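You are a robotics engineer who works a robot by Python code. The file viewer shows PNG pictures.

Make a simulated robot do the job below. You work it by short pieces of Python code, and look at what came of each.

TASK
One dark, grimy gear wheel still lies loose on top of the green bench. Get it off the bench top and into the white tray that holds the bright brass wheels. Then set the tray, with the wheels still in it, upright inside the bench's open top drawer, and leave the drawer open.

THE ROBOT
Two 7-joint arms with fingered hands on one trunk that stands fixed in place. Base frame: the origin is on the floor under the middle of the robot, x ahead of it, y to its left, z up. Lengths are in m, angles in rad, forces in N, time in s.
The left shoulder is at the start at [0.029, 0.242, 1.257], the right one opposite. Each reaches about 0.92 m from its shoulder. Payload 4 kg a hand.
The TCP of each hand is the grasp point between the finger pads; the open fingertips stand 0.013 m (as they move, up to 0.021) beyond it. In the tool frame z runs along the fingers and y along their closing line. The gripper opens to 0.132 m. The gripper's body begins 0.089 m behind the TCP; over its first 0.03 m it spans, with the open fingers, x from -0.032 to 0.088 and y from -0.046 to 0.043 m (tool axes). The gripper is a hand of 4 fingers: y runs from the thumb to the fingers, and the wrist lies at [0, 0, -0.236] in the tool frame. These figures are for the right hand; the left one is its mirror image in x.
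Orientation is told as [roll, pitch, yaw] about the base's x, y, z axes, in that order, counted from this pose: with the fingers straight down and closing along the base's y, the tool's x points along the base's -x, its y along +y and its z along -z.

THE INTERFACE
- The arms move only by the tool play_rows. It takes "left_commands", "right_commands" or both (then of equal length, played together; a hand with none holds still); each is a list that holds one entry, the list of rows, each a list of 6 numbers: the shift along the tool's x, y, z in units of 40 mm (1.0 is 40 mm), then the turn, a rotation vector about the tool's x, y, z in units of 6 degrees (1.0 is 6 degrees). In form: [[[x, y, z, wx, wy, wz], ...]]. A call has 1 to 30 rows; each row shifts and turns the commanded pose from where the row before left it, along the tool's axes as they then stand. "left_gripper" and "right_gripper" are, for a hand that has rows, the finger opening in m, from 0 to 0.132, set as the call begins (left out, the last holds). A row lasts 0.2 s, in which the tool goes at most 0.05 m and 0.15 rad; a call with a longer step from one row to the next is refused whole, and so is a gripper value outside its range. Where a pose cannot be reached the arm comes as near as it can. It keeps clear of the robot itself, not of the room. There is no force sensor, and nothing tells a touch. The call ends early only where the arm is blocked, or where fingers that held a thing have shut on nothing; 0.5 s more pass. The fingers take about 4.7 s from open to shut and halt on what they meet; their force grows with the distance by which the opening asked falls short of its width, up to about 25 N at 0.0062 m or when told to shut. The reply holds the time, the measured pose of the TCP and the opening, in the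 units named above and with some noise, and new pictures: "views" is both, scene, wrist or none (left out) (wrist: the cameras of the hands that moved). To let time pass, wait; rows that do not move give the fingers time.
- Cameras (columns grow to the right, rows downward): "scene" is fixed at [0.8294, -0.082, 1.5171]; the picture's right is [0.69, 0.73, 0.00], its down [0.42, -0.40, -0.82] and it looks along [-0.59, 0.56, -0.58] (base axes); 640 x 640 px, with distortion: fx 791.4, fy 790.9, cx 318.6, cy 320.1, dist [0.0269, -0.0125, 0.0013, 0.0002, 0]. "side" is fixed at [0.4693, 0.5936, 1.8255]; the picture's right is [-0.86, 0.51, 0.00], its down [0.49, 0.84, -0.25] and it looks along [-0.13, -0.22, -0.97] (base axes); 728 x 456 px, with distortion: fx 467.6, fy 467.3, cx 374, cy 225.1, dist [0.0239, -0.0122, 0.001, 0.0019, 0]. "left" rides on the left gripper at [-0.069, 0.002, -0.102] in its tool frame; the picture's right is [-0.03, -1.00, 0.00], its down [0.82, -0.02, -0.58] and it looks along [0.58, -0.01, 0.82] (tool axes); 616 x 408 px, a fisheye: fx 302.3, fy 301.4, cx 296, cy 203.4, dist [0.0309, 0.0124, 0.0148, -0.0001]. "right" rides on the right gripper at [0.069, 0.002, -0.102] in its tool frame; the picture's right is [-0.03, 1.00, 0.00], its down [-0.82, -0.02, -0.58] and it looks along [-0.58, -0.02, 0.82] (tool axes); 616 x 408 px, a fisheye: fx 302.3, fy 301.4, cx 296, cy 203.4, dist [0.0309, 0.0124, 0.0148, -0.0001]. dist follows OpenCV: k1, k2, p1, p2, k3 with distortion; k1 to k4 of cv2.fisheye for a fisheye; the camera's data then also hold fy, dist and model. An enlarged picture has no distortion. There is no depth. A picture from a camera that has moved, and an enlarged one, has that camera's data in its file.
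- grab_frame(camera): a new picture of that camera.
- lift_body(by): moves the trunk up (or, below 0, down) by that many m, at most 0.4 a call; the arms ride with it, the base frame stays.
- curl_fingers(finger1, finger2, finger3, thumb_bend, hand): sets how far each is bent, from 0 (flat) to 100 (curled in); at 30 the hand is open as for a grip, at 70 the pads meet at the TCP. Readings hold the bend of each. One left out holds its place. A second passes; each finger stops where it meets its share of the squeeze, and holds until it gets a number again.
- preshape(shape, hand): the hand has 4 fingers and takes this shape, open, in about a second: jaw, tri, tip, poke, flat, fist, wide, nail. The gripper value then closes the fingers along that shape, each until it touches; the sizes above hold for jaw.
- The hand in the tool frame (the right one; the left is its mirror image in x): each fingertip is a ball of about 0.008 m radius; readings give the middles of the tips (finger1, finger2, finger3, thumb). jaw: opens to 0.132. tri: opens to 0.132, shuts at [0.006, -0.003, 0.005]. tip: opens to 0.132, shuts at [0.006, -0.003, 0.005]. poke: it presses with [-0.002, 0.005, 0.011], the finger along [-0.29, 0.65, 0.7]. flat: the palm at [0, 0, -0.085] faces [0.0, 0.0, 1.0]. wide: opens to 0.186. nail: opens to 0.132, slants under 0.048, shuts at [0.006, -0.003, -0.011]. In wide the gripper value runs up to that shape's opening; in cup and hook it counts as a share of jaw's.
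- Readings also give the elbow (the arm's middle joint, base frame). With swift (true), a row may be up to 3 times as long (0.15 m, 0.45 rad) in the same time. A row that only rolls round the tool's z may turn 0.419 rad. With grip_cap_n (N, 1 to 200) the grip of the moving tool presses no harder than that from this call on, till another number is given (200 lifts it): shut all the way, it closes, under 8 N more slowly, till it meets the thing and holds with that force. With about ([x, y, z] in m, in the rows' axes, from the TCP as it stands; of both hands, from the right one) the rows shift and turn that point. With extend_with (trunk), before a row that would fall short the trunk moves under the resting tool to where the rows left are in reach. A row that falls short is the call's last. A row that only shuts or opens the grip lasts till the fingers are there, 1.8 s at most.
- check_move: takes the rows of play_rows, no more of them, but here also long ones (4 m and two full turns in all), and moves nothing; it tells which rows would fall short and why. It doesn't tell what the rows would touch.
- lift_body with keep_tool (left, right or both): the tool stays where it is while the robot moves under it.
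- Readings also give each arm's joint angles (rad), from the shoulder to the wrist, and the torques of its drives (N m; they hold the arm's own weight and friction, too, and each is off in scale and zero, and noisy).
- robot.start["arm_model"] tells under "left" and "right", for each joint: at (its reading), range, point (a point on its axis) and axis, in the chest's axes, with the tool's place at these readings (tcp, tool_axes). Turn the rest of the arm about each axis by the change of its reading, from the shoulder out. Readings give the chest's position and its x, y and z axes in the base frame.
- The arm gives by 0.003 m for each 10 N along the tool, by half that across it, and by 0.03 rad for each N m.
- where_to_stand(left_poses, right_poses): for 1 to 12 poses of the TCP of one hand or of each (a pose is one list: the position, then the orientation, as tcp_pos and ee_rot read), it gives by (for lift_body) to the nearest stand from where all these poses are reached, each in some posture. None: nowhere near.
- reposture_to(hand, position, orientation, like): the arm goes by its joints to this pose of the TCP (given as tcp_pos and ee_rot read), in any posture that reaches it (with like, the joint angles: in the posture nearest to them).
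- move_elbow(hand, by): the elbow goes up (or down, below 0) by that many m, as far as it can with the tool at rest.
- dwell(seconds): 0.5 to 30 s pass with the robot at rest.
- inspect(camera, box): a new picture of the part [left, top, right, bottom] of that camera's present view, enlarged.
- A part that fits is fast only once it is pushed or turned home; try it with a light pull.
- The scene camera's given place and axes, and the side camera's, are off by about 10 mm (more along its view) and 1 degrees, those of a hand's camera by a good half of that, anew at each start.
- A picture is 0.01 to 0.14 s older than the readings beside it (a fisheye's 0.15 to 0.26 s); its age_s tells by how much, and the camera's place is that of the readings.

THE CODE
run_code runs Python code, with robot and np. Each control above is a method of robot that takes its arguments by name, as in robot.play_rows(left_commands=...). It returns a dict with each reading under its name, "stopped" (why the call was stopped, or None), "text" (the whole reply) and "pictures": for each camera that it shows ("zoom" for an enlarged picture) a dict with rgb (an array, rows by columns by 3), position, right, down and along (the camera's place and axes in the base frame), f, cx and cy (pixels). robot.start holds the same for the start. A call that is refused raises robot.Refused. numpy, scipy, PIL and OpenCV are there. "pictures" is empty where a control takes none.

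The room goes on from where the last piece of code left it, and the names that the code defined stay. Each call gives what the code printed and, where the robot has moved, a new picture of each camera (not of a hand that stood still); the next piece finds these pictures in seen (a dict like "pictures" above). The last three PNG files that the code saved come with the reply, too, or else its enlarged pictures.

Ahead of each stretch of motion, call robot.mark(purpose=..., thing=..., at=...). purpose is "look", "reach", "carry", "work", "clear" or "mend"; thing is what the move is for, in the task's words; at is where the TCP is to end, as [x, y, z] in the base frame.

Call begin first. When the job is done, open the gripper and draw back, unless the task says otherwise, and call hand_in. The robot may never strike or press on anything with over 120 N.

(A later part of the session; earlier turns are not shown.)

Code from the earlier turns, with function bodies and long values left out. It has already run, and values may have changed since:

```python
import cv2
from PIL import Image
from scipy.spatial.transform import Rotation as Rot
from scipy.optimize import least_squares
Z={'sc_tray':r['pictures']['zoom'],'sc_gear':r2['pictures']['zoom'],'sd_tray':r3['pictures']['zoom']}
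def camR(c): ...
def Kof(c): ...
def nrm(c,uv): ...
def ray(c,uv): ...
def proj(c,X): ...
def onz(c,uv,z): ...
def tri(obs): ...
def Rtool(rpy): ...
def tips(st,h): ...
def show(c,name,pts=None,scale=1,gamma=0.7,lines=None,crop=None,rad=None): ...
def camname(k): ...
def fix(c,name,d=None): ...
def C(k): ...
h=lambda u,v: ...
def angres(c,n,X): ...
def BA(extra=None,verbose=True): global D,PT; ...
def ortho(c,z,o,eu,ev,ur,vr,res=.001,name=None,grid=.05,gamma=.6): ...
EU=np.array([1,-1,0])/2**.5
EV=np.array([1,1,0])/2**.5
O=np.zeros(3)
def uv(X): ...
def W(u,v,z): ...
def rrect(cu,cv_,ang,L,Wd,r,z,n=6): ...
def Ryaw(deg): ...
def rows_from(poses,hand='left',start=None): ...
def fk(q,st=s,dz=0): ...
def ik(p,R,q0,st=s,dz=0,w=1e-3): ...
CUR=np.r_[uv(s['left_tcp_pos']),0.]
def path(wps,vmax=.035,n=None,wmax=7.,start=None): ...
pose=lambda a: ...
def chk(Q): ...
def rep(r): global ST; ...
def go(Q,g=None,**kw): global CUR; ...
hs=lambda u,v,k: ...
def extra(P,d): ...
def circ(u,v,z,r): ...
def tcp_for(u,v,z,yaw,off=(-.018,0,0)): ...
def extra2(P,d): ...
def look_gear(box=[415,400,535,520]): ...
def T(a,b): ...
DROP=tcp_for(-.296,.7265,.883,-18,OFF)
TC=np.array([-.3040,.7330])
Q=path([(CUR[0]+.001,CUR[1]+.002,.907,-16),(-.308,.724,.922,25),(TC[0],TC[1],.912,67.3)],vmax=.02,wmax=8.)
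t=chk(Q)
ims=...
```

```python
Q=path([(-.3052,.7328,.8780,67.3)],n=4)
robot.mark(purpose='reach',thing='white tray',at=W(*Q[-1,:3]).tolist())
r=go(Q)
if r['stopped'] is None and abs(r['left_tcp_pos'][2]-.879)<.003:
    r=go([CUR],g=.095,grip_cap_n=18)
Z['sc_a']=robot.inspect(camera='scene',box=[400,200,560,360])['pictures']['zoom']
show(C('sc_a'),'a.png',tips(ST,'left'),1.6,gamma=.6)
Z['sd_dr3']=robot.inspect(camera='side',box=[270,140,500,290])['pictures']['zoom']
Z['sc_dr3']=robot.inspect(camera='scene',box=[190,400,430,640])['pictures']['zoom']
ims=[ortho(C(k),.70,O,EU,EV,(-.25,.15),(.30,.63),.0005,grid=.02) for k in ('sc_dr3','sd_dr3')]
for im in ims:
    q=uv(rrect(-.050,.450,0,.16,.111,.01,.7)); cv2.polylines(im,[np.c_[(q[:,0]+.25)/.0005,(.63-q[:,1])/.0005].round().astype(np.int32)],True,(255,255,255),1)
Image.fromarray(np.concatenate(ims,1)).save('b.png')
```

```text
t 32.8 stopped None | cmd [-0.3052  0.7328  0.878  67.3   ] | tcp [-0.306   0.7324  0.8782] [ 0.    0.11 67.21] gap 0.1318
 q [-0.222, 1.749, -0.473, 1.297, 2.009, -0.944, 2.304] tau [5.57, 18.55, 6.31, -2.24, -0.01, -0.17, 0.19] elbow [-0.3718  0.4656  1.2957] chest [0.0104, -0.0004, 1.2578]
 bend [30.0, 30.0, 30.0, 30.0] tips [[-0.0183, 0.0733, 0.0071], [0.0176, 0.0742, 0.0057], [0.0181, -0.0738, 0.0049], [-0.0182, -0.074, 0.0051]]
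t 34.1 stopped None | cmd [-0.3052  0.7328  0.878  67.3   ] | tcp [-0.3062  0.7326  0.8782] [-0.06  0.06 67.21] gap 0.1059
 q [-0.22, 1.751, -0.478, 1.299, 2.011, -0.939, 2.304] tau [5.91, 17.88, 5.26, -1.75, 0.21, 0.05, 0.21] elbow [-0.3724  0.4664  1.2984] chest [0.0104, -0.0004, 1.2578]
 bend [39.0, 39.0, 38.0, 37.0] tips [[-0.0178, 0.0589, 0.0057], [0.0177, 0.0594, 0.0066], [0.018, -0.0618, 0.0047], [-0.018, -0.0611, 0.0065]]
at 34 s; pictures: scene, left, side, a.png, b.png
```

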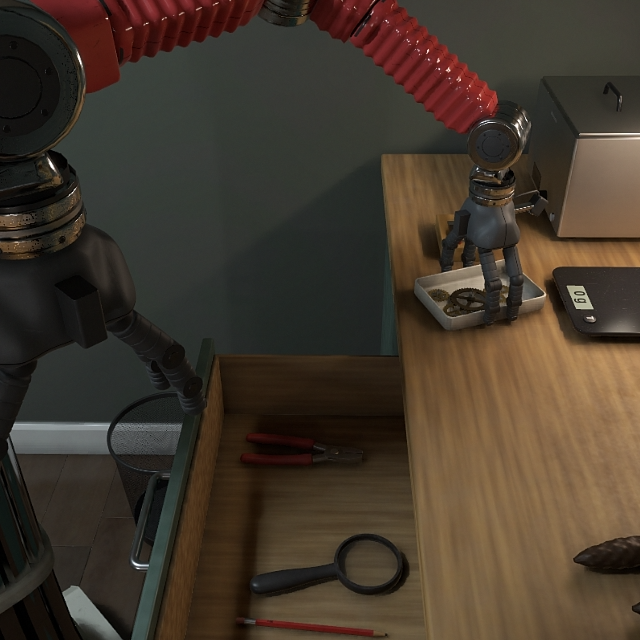

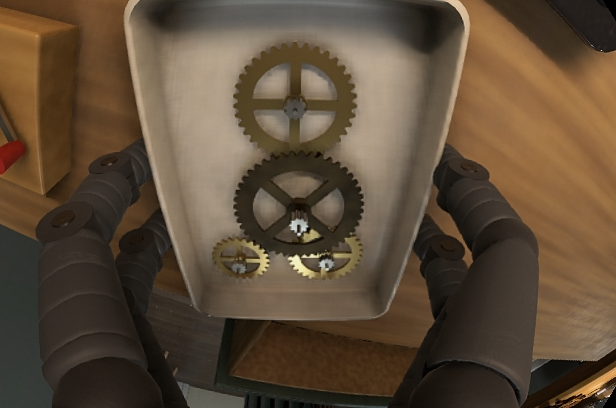

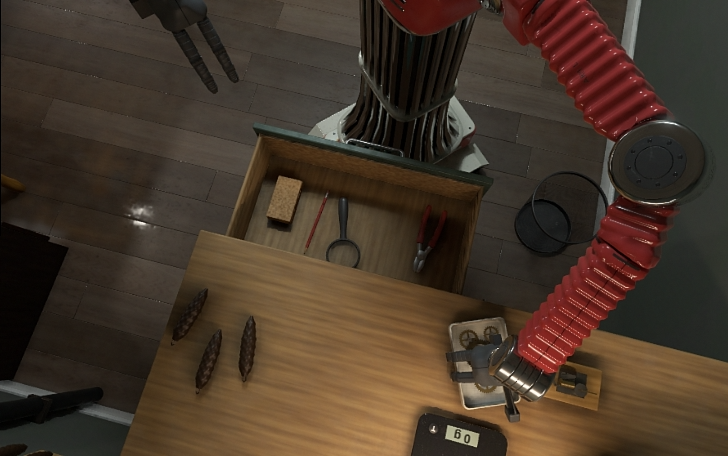

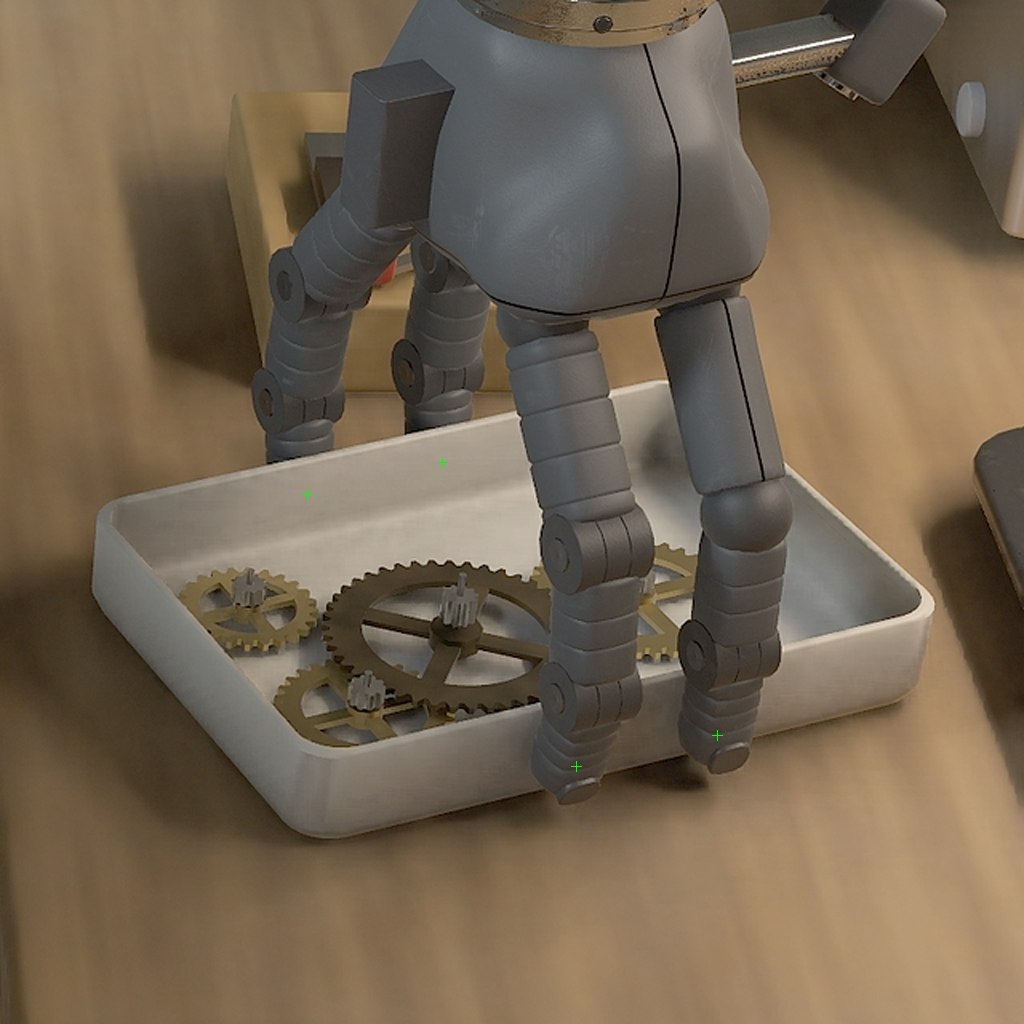

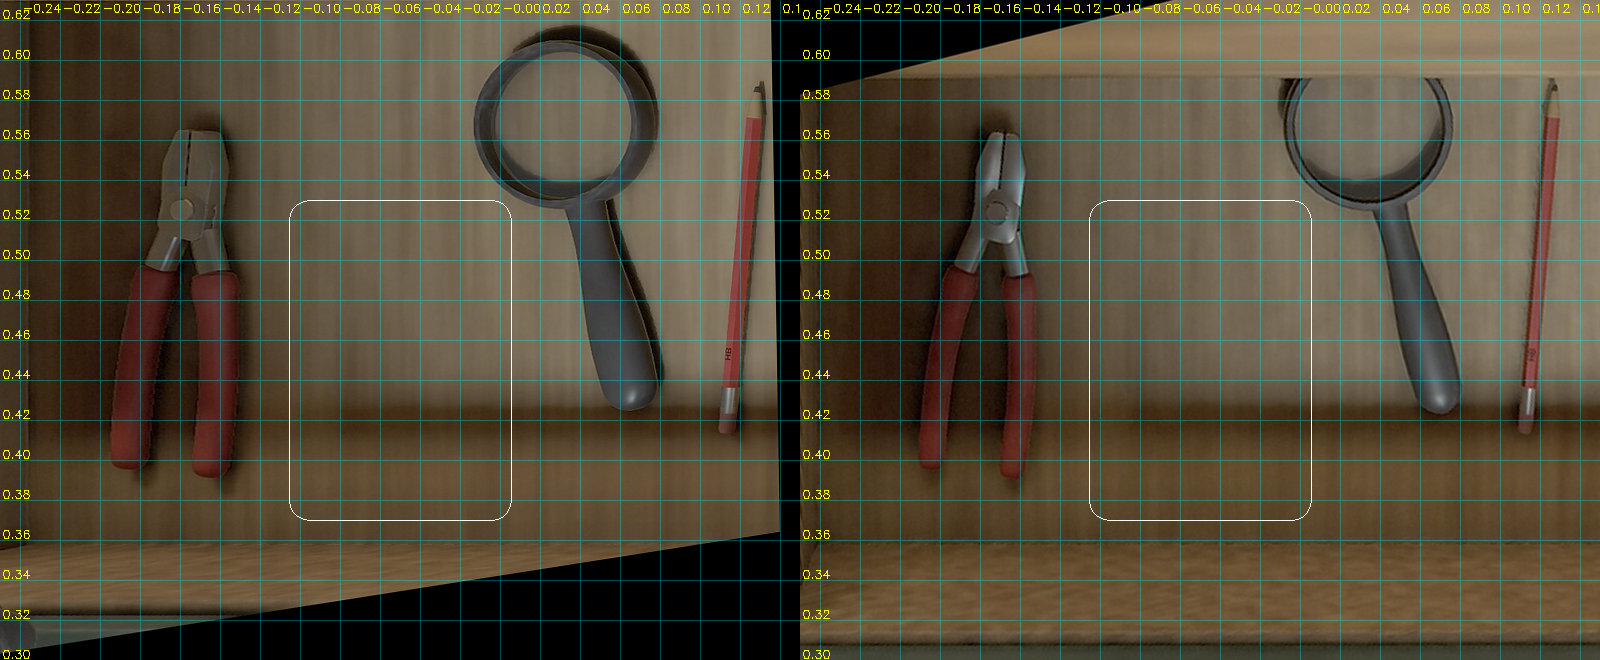

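```python
Z['l_grip']=seen['left']; STG=ST
robot.mark(purpose='carry',thing='white tray',at=W(-.05,.45,.712).tolist())
Q=path([(-.302,.729,.912,67.3)],n=4)
r=go(Q)
Q=path([(-.2,.61,.925,56),(-.10,.512,.908,47),(-.062,.487,.83,45),(-.051,.455,.745,45)],vmax=.026)
print(Q); print(chk(Q))
```

```text
t 35.3 stopped None | cmd [-0.302  0.729  0.912 67.3  ] | tcp [-0.3017  0.7273  0.9126] [ 0.    0.06 67.21] gap 0.1057
 q [-0.141, 1.852, -0.585, 1.365, 2.096, -0.932, 2.297] tau [5.81, 18.28, 5.98, -3.24, 0.01, -0.13, 0.17] elbow [-0.3659  0.463   1.3337] chest [0.0104, -0.0003, 1.2578]
 bend [39.0, 39.0, 38.0, 37.0] tips [[-0.0178, 0.0589, 0.0057], [0.0177, 0.0594, 0.0066], [0.018, -0.0618, 0.0047], [-0.018, -0.0611, 0.0065]]
[[-0.2989  0.7251  0.9129 66.9222]
 [-0.2896  0.7133  0.9155 65.7932]
 [-0.2738  0.6939  0.919  63.9277]
 [-0.2577  0.6746  0.9216 62.0861]
 [-0.2412  0.6555  0.9234 60.2716]
 [-0.2244  0.6365  0.9245 58.4865]
 [-0.2073  0.6178  0.925  56.7328]
 [-0.19    0.5994  0.9248 55.0061]
 [-0.1726  0.581   0.9237 53.291 ]
 [-0.155   0.5629  0.9216 51.6013]
 [-0.1372  0.5451  0.9187 49.9574]
 [-0.1191  0.528   0.9145 48.3961]
 [-0.1003  0.5123  0.9081 47.0207]
 [-0.0848  0.5026  0.8913 46.0754]
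 [-0.0741  0.4969  0.8691 45.4697]
 [-0.066   0.4915  0.8457 45.093 ]
 [-0.0604  0.4843  0.8222 45.    ]
 [-0.056   0.4758  0.7987 45.    ]
 [-0.0527  0.4669  0.7752 45.    ]
 [-0.0514  0.4604  0.7584 45.    ]
 [-0.051   0.4563  0.7484 45.    ]
 [-0.051   0.455   0.745  45.    ]]
left hand would fall short: row 14, 15, 16, 17, 18, 19, 20 (row 14: joint 2, 7 at its end (1 is at the shoulder); short by 0.026 m and 0.017 rad; another posture of the arm reaches the last pose; with extend_with the robot looks for a place from which the rows are in reach)
left fingertips at the last pose, as now bent (base frame): [[0.256, 0.412, 0.74], [0.23, 0.386, 0.74], [0.315, 0.301, 0.741], [0.341, 0.327, 0.74]]
at 35 s; pictures: scene, left, side
```

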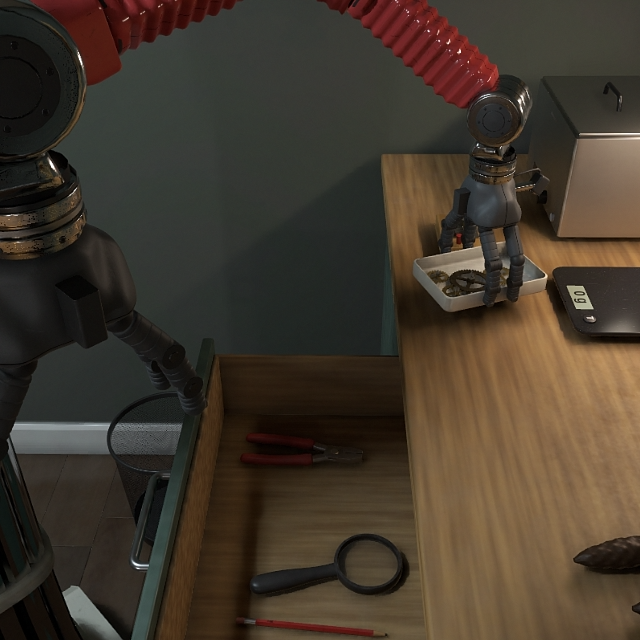

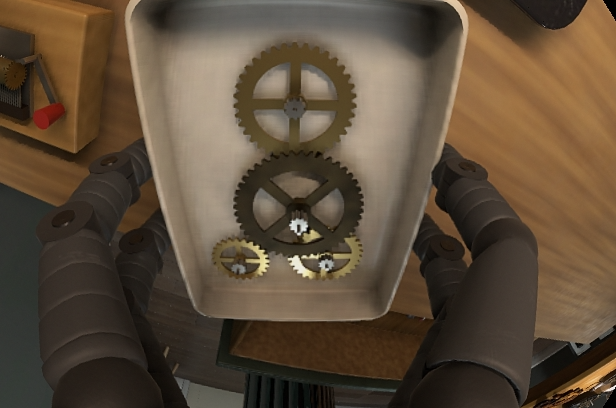

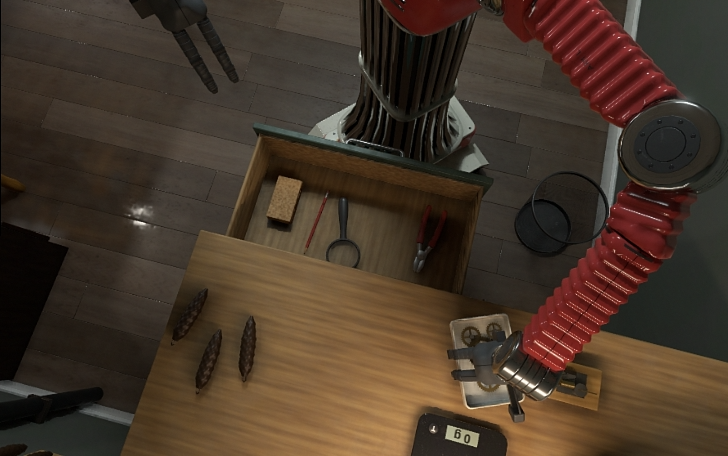

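```python
V={
'A':[(-.2,.61,.925,47),(-.10,.505,.908,30),(-.062,.485,.83,32),(-.051,.457,.745,43)],
'B':[(-.2,.61,.925,52),(-.10,.507,.908,38),(-.062,.485,.83,38),(-.051,.455,.745,45)],
'C':[(-.17,.67,.925,52),(-.07,.515,.908,40),(-.055,.487,.83,40),(-.051,.455,.745,45)],
'D':[(-.22,.61,.92,56),(-.14,.512,.90,46),(-.11,.487,.82,45),(-.051,.455,.745,45)],
'E':[(-.2,.61,.925,42),(-.10,.50,.908,20),(-.062,.485,.83,22),(-.051,.46,.745,40)],
'F':[(-.15,.68,.925,45),(-.06,.51,.908,30),(-.055,.487,.83,32),(-.051,.457,.745,43)],
}
for k,w in V.items():
    Q=path(w+[(-.05,.45,.712,45)],vmax=.026); print(k,len(Q),chk(Q).split('\n')[0])
# elbow swivel range at key poses
def swivel(a):
    p,R=pose(a); out=[]
    q=np.array(ST['left_joint angles'])
    for ez in np.arange(1.35,.9,-.05):
        def f(q):
            x,b,pts=fk(q,ST); return np.r_[x-p,.3*Rot.from_matrix(b@R.T).as_rotvec(),.1*(pts[3][2]-ez)]
        o=least_squares(f,q); q=o.x
        if o.cost<1e-8: out.append((round(ez,2),q.round(2).tolist()))
    return out
for a in [(-.10,.51,.908,45),(-.05,.45,.712,45)]:
    print(a)
    for x in swivel(a): print('  ',x)
```

```text
A 23 every row is in reach
B 23 every row is in reach
C 24 every row is in reach
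D 23 left hand would fall short: row 15, 16, 17, 18, 19, 20, 21, 23 (row 15: joint 3, 7 at its end (1 is at the shoulder); short by 0.012 m and 0.0 rad; another posture of the arm reaches the last pose; with extend_with the robot looks for a place from which the rows are in reach)
E 23 every row is in reach
F 25 every row is in reach
(-0.1, 0.51, 0.908, 45)
   (np.float64(1.35), [-0.22, 1.89, -0.35, 2.28, 1.41, -0.9, 3.1])
   (np.float64(1.3), [0.13, 1.73, -0.59, 2.28, 1.36, -1.09, 3.06])
   (np.float64(1.25), [1.5, 1.66, -1.86, 2.28, 1.31, -1.27, 3.01])
   (np.float64(1.2), [2.39, 1.77, -2.66, 2.28, 1.26, -1.43, 2.97])
   (np.float64(1.15), [2.62, 1.92, -2.8, 2.28, 1.2, -1.59, 2.91])
   (np.float64(1.1), [2.75, 2.07, -2.83, 2.28, 1.13, -1.75, 2.84])
   (np.float64(1.05), [2.85, 2.24, -2.81, 2.28, 1.03, -1.91, 2.75])
   (np.float64(1.0), [2.95, 2.42, -2.78, 2.28, 0.9, -2.09, 2.62])
   (np.float64(0.95), [3.07, 2.66, -2.7, 2.28, 0.65, -2.28, 2.37])
(-0.05, 0.45, 0.712, 45)
   (np.float64(1.25), [1.69, 0.76, -2.91, 2.02, 0.66, -0.47, 4.14])
   (np.float64(1.2), [1.4, 1.1, -2.42, 2.02, 0.86, -0.75, 3.64])
   (np.float64(1.15), [0.82, 1.22, -1.69, 2.02, 0.86, -0.97, 3.4])
   (np.float64(1.1), [0.2, 1.16, -0.95, 2.02, 0.81, -1.15, 3.21])
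   (np.float64(1.05), [-0.12, 0.99, -0.5, 2.02, 0.74, -1.32, 3.02])
   (np.float64(1.0), [-0.25, 0.76, -0.23, 2.02, 0.62, -1.49, 2.82])
   (np.float64(0.95), [-0.29, 0.47, 0.01, 2.02, 0.45, -1.65, 2.55])
at 35 s; pictures: scene, side
```

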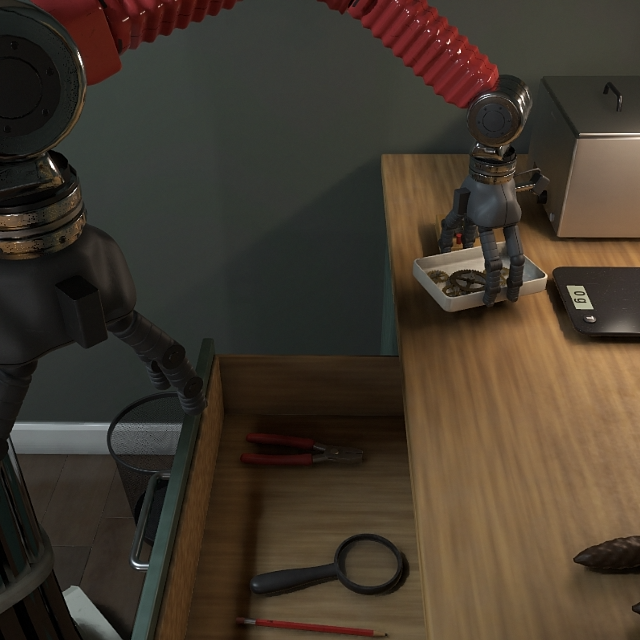

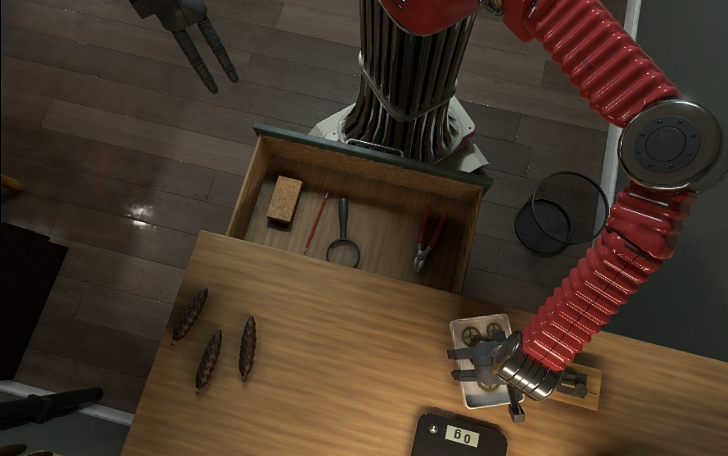

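```python
Q=path([(-.19,.615,.925,48),(-.095,.503,.91,32),(-.062,.485,.83,33),(-.052,.46,.745,43)],vmax=.026)
t=chk(Q); print(len(Q),t)
if t.startswith('every'):
    r=go(Q)
    Z['sc_a']=robot.inspect(camera='scene',box=[180,400,420,640])['pictures']['zoom']
    Z['l_a']=robot.grab_frame(camera='left')['pictures']['left']
    Z['sd_a']=robot.inspect(camera='side',box=[270,140,500,290])['pictures']['zoom']
    m=uv(ST['left_tcp_pos']); a=ST['left_ee_rot'][2]-np.pi/4
    L=[rrect(m[0],m[1],a,.16,.11,.01,m[2]+.006),rrect(-.05,.45,0,.16,.11,.01,.694)]
    show(C('sc_a'),'a.png',tips(ST,'left'),1.6,gamma=.55,lines=L)
    show(C('l_a'),'b.png',None,2,gamma=.55,lines=L)
    show(C('sd_a'),'c.png',None,1.6,gamma=.55,lines=L)
```

```text
22 every row is in reach
left fingertips at the last pose, as now bent (base frame): [[0.261, 0.417, 0.74], [0.234, 0.392, 0.74], [0.316, 0.305, 0.741], [0.343, 0.329, 0.74]]
t 40.7 stopped None | cmd [-0.052  0.46   0.745 43.   ] | tcp [-0.0526  0.4596  0.7453] [ 0.    0.   42.97] gap 0.1052
 q [-0.136, 1.033, -0.417, 2.094, 0.798, -1.391, 2.988] tau [4.92, 10.97, 6.19, 4.91, 0.02, -0.16, 0.17] elbow [-0.3645  0.3968  1.0651] chest [0.0098, -0.0009, 1.2555]
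 bend [39.0, 39.0, 38.0, 38.0] tips [[-0.0178, 0.0589, 0.0057], [0.0177, 0.0594, 0.0066], [0.018, -0.0618, 0.0047], [-0.018, -0.0611, 0.0065]]
at 41 s; pictures: scene, left, side, a.png, b.png, c.png
```

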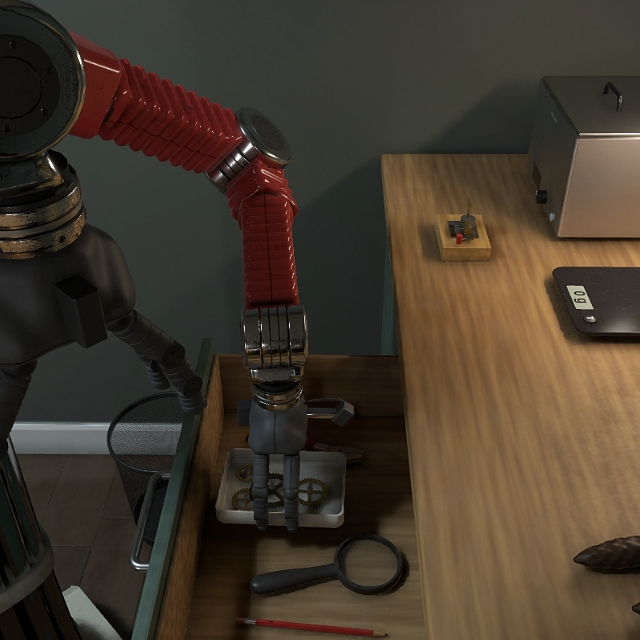

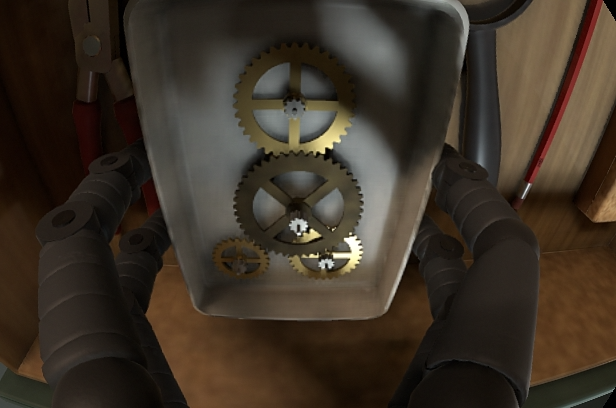

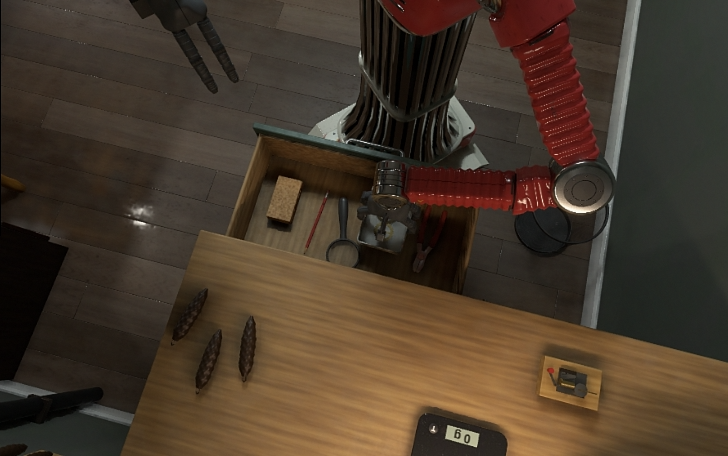

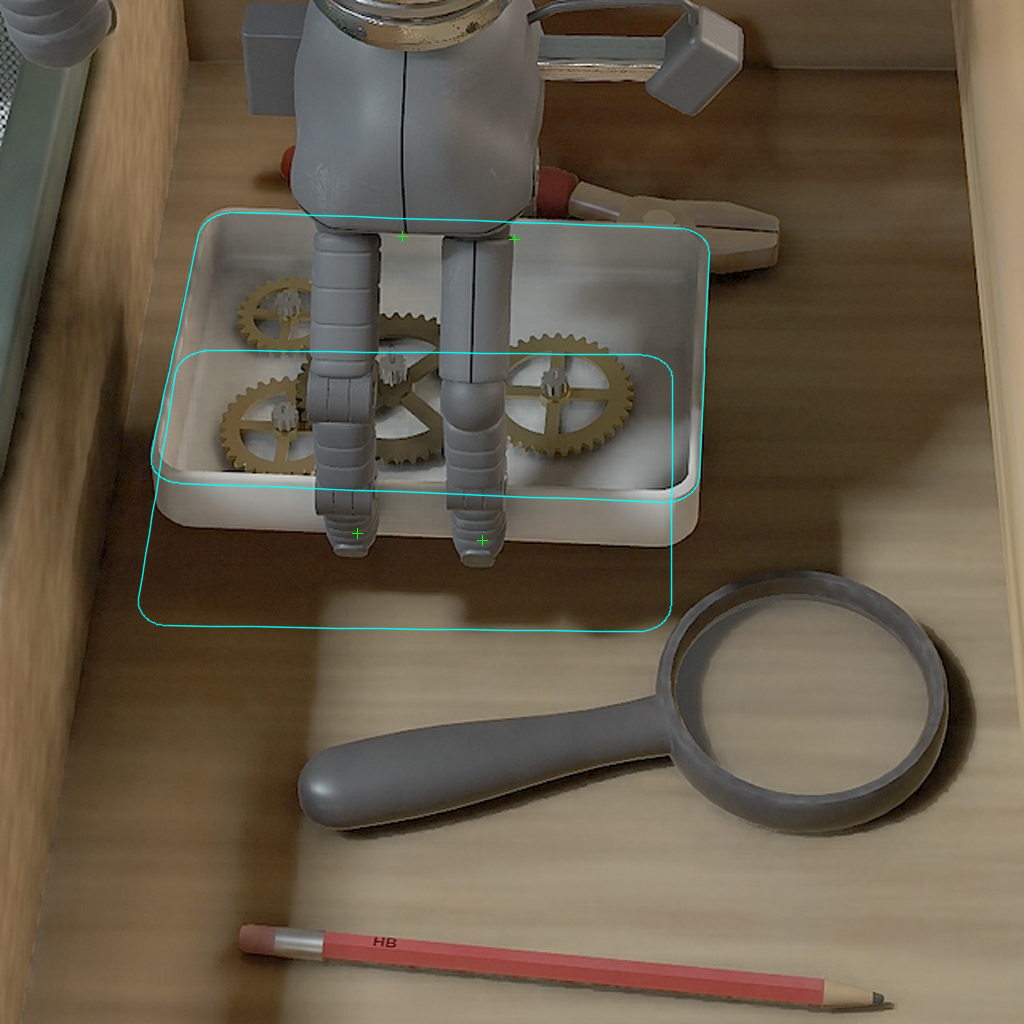

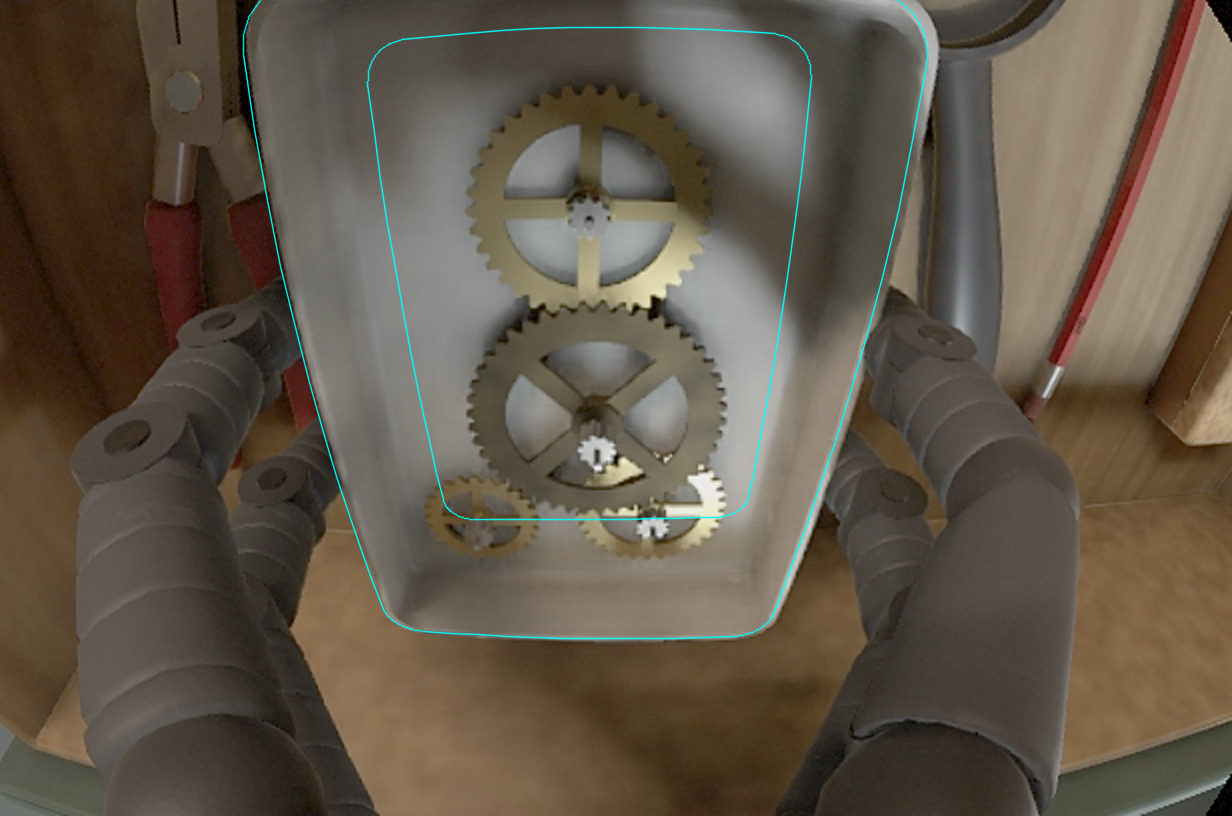

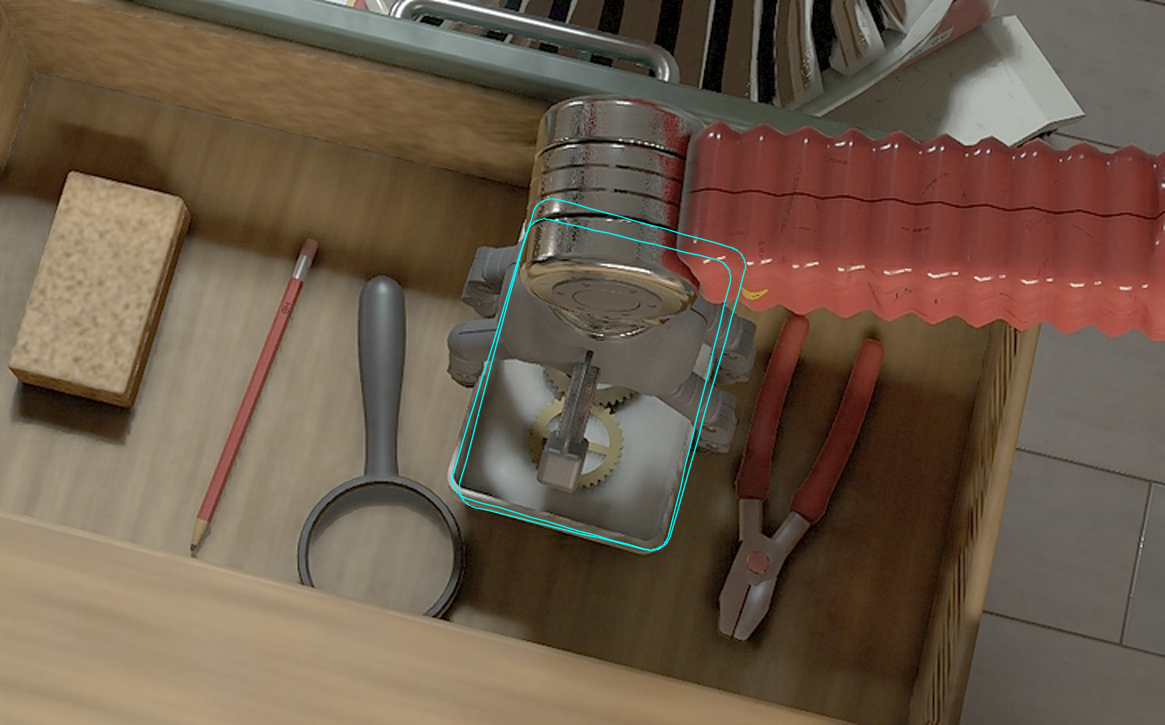

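```python
Q=path([(-.0505,.4495,.728,44),(-.0505,.449,.7103,44)],n=6)
t=chk(Q); print(Q,t)
if t.startswith('every'):
    robot.mark(purpose='carry',thing='white tray',at=W(*Q[-1,:3]).tolist())
    r=go(Q)
    Z['sc_a']=robot.inspect(camera='scene',box=[190,420,390,620])['pictures']['zoom']
    m=uv(ST['left_tcp_pos']); a=ST['left_ee_rot'][2]-np.pi/4
    show(C('sc_a'),'a.png',None,1.8,gamma=.5)
```

```text
[[-0.0517  0.4582  0.7433 43.1716]
 [-0.051   0.4534  0.7377 43.6432]
 [-0.0505  0.4494  0.7262 44.    ]
 [-0.0505  0.4491  0.7174 44.    ]
 [-0.0505  0.449   0.7121 44.    ]
 [-0.0505  0.449   0.7103 44.    ]] every row is in reach
left fingertips at the last pose, as now bent (base frame): [[0.253, 0.408, 0.705], [0.227, 0.383, 0.705], [0.31, 0.296, 0.706], [0.336, 0.321, 0.705]]
t 42.4 stopped None | cmd [-0.0505  0.449   0.7103 44.    ] | tcp [-0.0509  0.4489  0.7103] [ 0.   -0.06 44.  ] gap 0.1052
 q [-0.23, 0.829, -0.291, 2.026, 0.656, -1.449, 2.862] tau [3.64, 10.01, 5.14, 5.51, -0.04, -0.11, 0.24] elbow [-0.3576  0.3453  1.017 ] chest [0.01, -0.0008, 1.2558]
 bend [39.0, 39.0, 38.0, 38.0] tips [[-0.0178, 0.0589, 0.0057], [0.0177, 0.0594, 0.0066], [0.018, -0.0618, 0.0047], [-0.018, -0.0611, 0.0065]]
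at 42 s; pictures: scene, left, side, a.png
```

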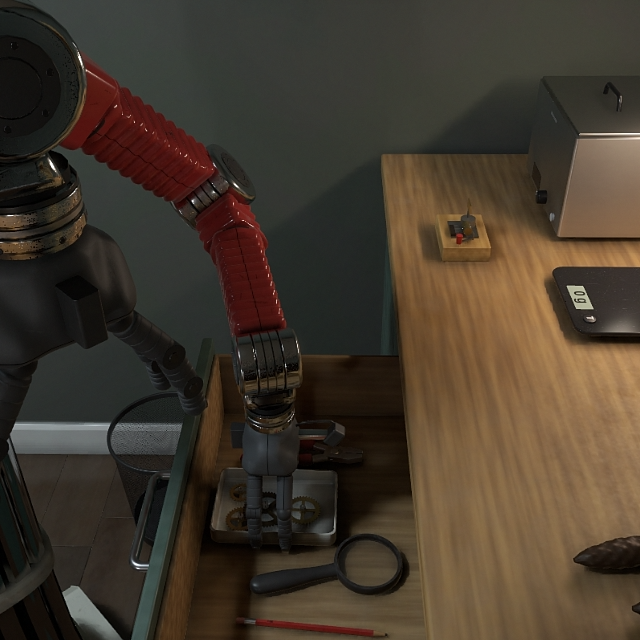

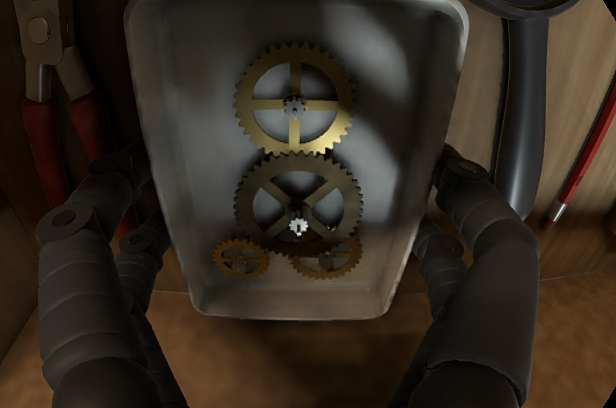

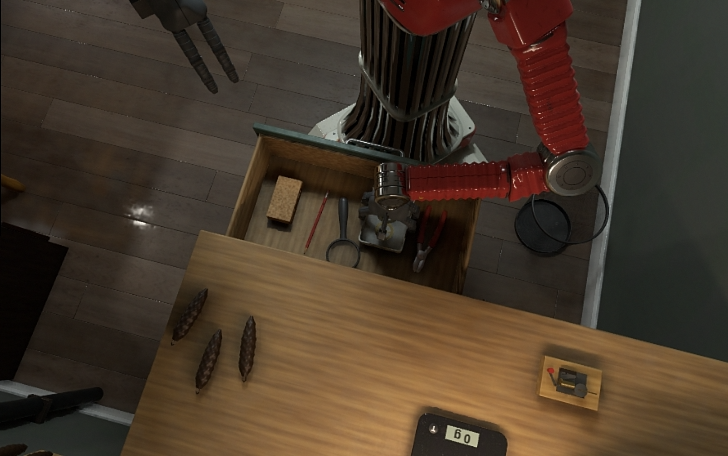

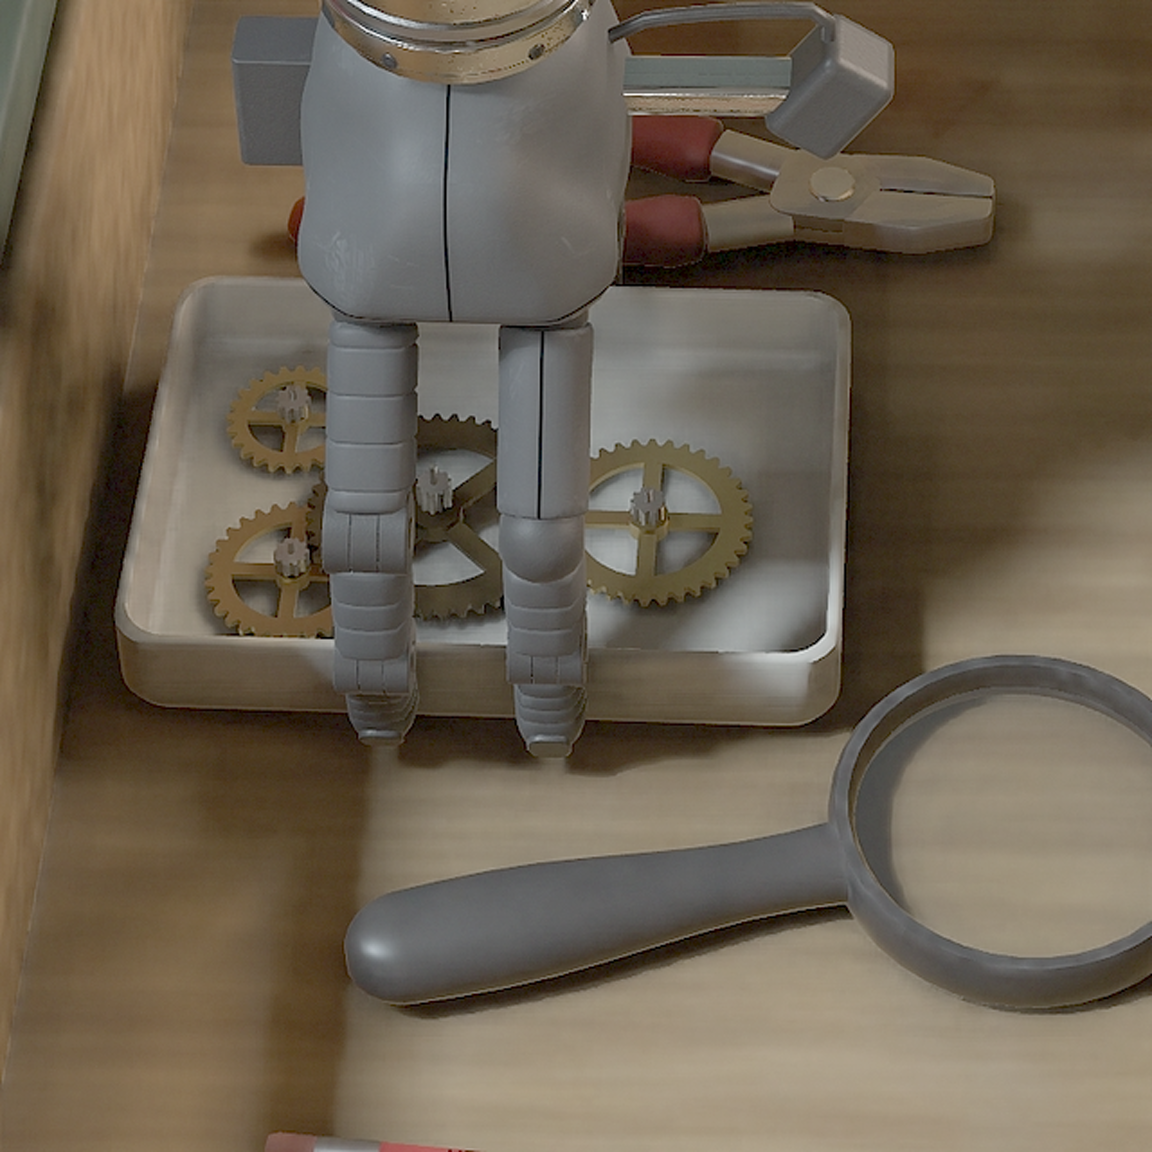

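```python
Z['l_a']=seen['left']
print('pivot',uv(tri([(C('sc_a'),hs(831,183,1.8)),(C('l_a'),(37.5,30.5))])[0]))
print('big pin',uv(tri([(C('sc_a'),hs(649,491,1.8)),(C('l_a'),(294,110))])[0]))
print('dark pin',uv(tri([(C('sc_a'),hs(435,467,1.8)),(C('l_a'),(298,230))])[0]))
for z in (.690,.692,.694): print(z,uv(onz(C('l_a'),(175,292),z)),uv(onz(C('l_a'),(570,274),z)))
m=uv(ST['left_tcp_pos']); a=ST['left_ee_rot'][2]-np.pi/4
show(C('sc_a'),'a.png',None,1.8,gamma=.5,lines=[rrect(m[0]+.0005,m[1]-.001,a,.16,.11,.01,.694+.0245)])
```

```text
pivot [-0.1402  0.525   0.7184]
big pin [-0.0495  0.4849  0.7108]
dark pin [-0.048   0.4366  0.7191]
0.69 [-0.1333  0.3528  0.69  ] [0.1896 0.356  0.69  ]
0.692 [-0.132   0.3555  0.692 ] [0.1858 0.3586 0.692 ]
0.694 [-0.1306  0.3582  0.694 ] [0.1819 0.3612 0.694 ]
at 42 s; pictures: a.png
```

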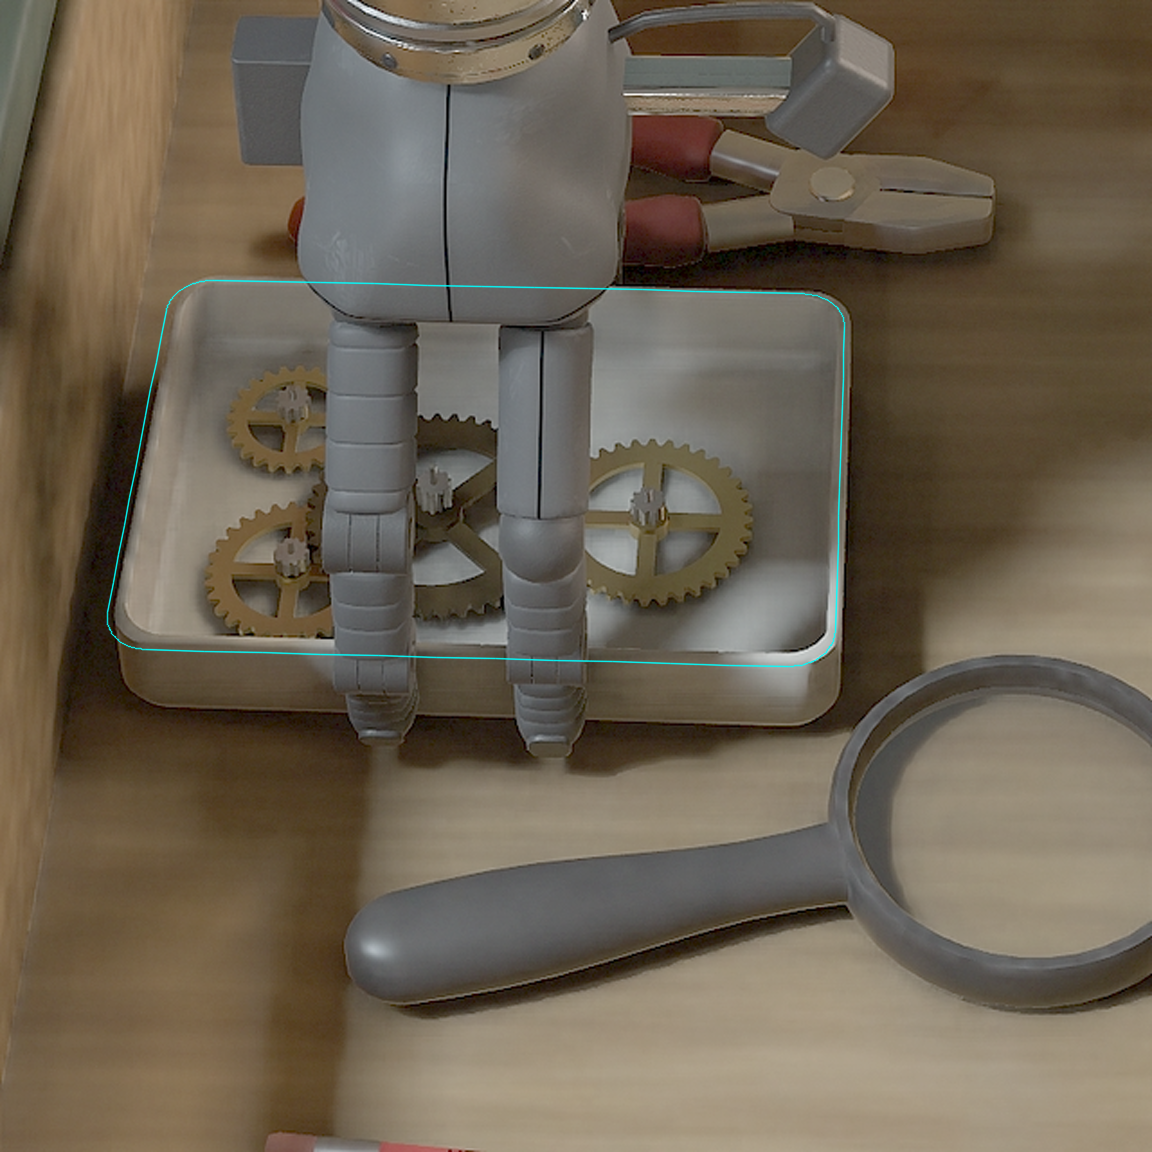

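```python
END=(-.11,.55,1.02,15)
robot.mark(purpose='clear',thing='white tray',at=W(*END[:3]).tolist())
r=go([CUR],g=.121)
Q=path([(-.0505,.452,.75,43.5),(-.065,.485,.87,32),END],vmax=.035)
print(Q,chk(Q))
Z['sc_a']=robot.inspect(camera='scene',box=[190,420,390,620])['pictures']['zoom']
show(C('sc_a'),'a.png',None,1.8,gamma=.5)
```

```text
t 43.8 stopped None | cmd [-0.0505  0.449   0.7103 44.    ] | tcp [-0.0506  0.4488  0.7116] [ 0.   -0.17 44.  ] gap 0.1211
 q [-0.23, 0.831, -0.29, 2.028, 0.656, -1.45, 2.862] tau [3.81, 9.41, 4.69, 5.11, 0.07, -0.05, 0.18] elbow [-0.3553  0.3471  1.0119] chest [0.0098, -0.0009, 1.2558]
 bend [33.0, 33.0, 33.0, 33.0] tips [[-0.0184, 0.0691, 0.0047], [0.018, 0.0687, 0.0056], [0.0182, -0.0688, 0.0051], [-0.0172, -0.0695, 0.0049]]
[[-0.0505  0.4493  0.7169 43.9815]
 [-0.0505  0.4507  0.7369 43.7483]
 [-0.051   0.455   0.7698 42.7019]
 [-0.054   0.4626  0.8021 39.9877]
 [-0.0587  0.4725  0.8335 36.3035]
 [-0.0641  0.4831  0.8645 32.5847]
 [-0.07    0.4939  0.8954 29.3247]
 [-0.0773  0.5056  0.9257 26.0463]
 [-0.086   0.5182  0.9553 22.7314]
 [-0.0959  0.5316  0.9841 19.3772]
 [-0.1035  0.5417  1.0042 16.9551]
 [-0.1084  0.5479  1.0161 15.4903]
 [-0.11    0.55    1.02   15.    ]] every row is in reach
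left fingertips at the last pose, as now bent (base frame): [[0.31, 0.538, 1.016], [0.275, 0.528, 1.016], [0.311, 0.395, 1.016], [0.346, 0.404, 1.016]]
at 44 s; pictures: scene, left, side, a.png
```

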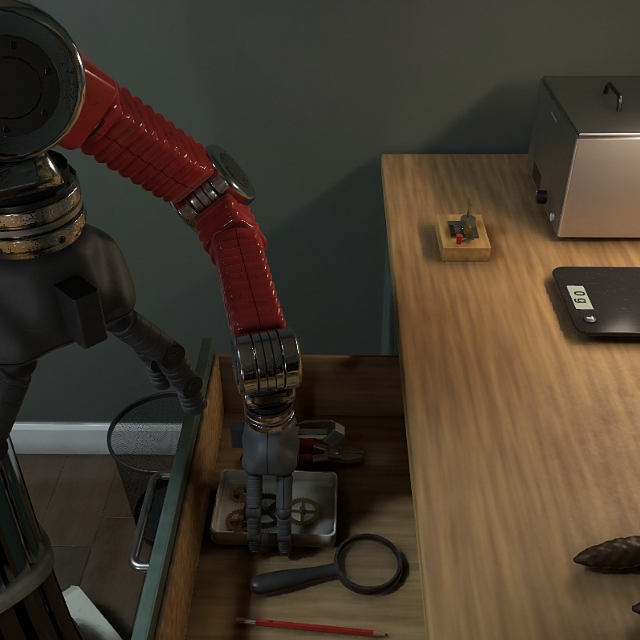

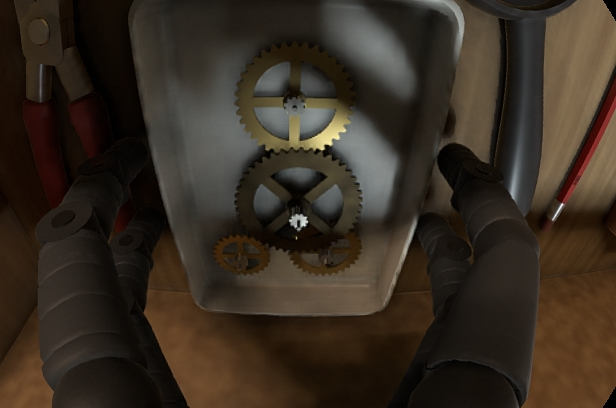

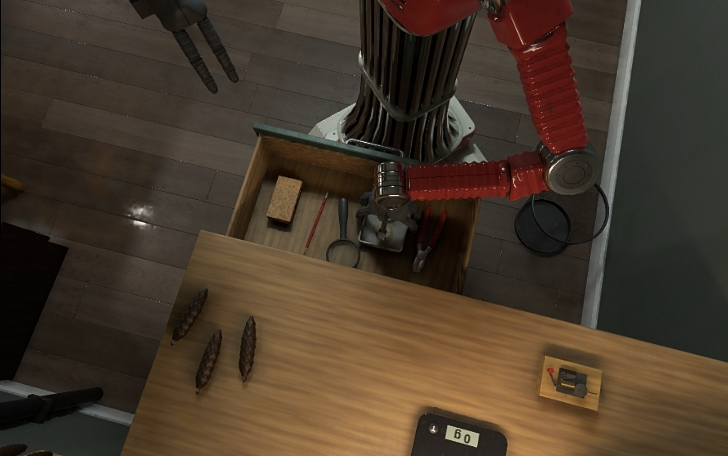

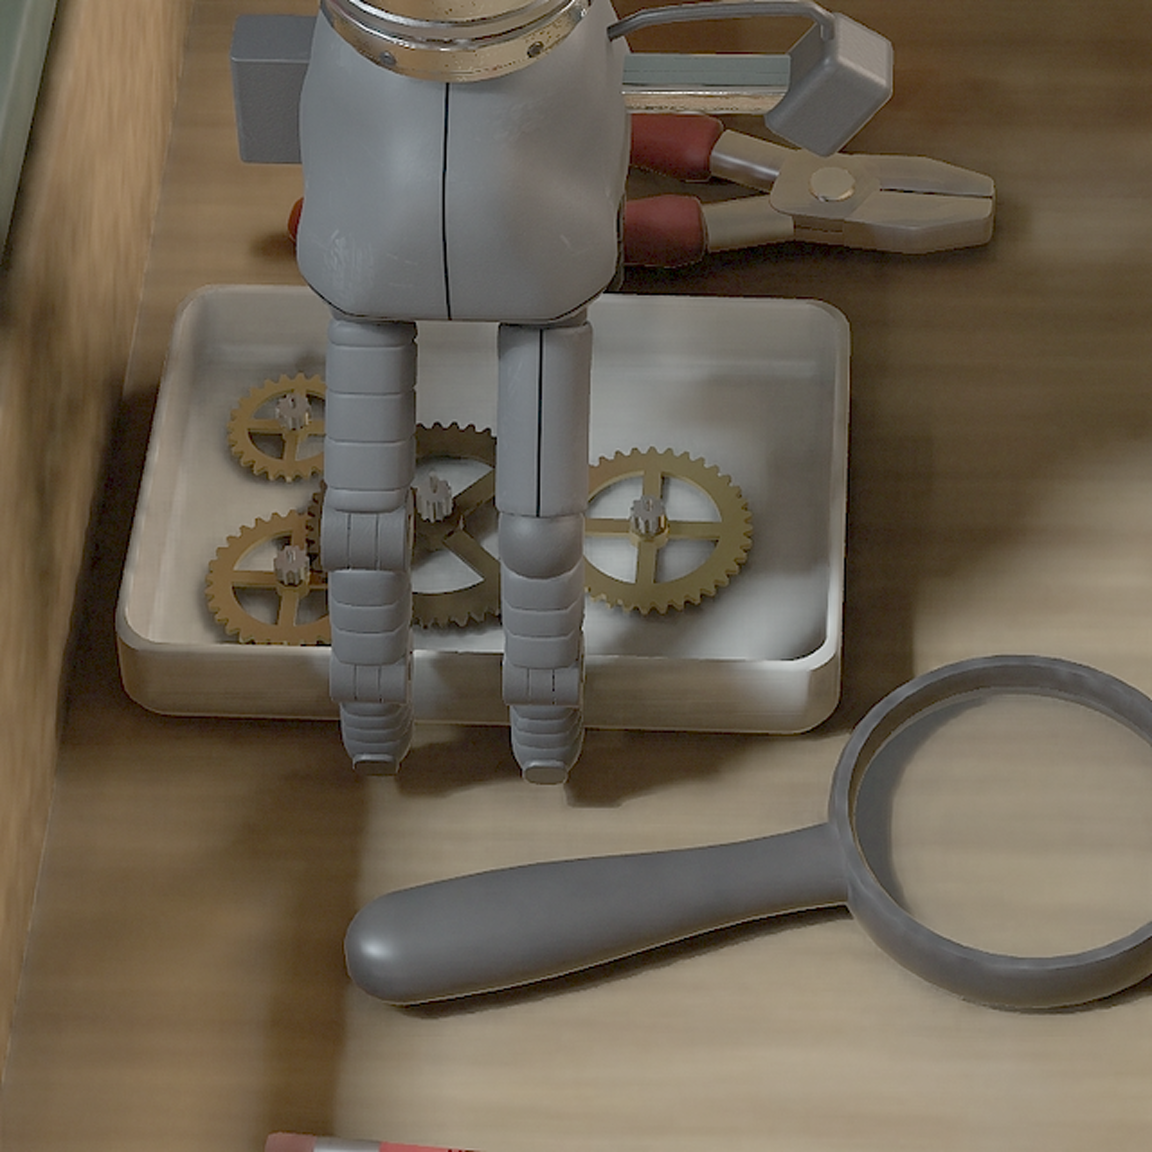

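```python
r=go(Q)
Z['sc_e']=robot.inspect(camera='scene',box=[120,320,440,640])['pictures']['zoom']
Z['sd_e']=robot.grab_frame(camera='side')['pictures']['side']
ims=[ortho(C(k),.70,O,EU,EV,(-.25,.15),(.28,.63),.0005,grid=.02) for k in ('sc_dr','sc_e')]
Image.fromarray(np.concatenate(ims,1)).save('a.png')
Image.fromarray(cv2.resize(cv2.addWeighted(Z['sd_e']['rgb'],.5,Z['0_side']['rgb'],.5,0),None,fx=2,fy=2)).save('b.png')
show(C('sc_e'),'c.png',None,1.6,gamma=.6)
```

```text
t 47.0 stopped None | cmd [-0.11  0.55  1.02 15.  ] | tcp [-0.1095  0.549   1.022 ] [-0.06 -0.06 15.18] gap 0.1215
 q [-0.431, 1.3, 0.63, 2.218, 1.464, -1.831, 2.327] tau [5.0, 12.18, 7.15, 1.1, -0.04, 0.04, 0.23] elbow [-0.4049  0.427   1.1772] chest [0.0098, -0.0008, 1.2559]
 bend [33.0, 33.0, 33.0, 33.0] tips [[-0.0184, 0.0691, 0.0047], [0.018, 0.0687, 0.0056], [0.0182, -0.0688, 0.0051], [-0.0182, -0.0674, 0.0048]]
at 47 s; pictures: scene, left, side, a.png, b.png, c.png
```

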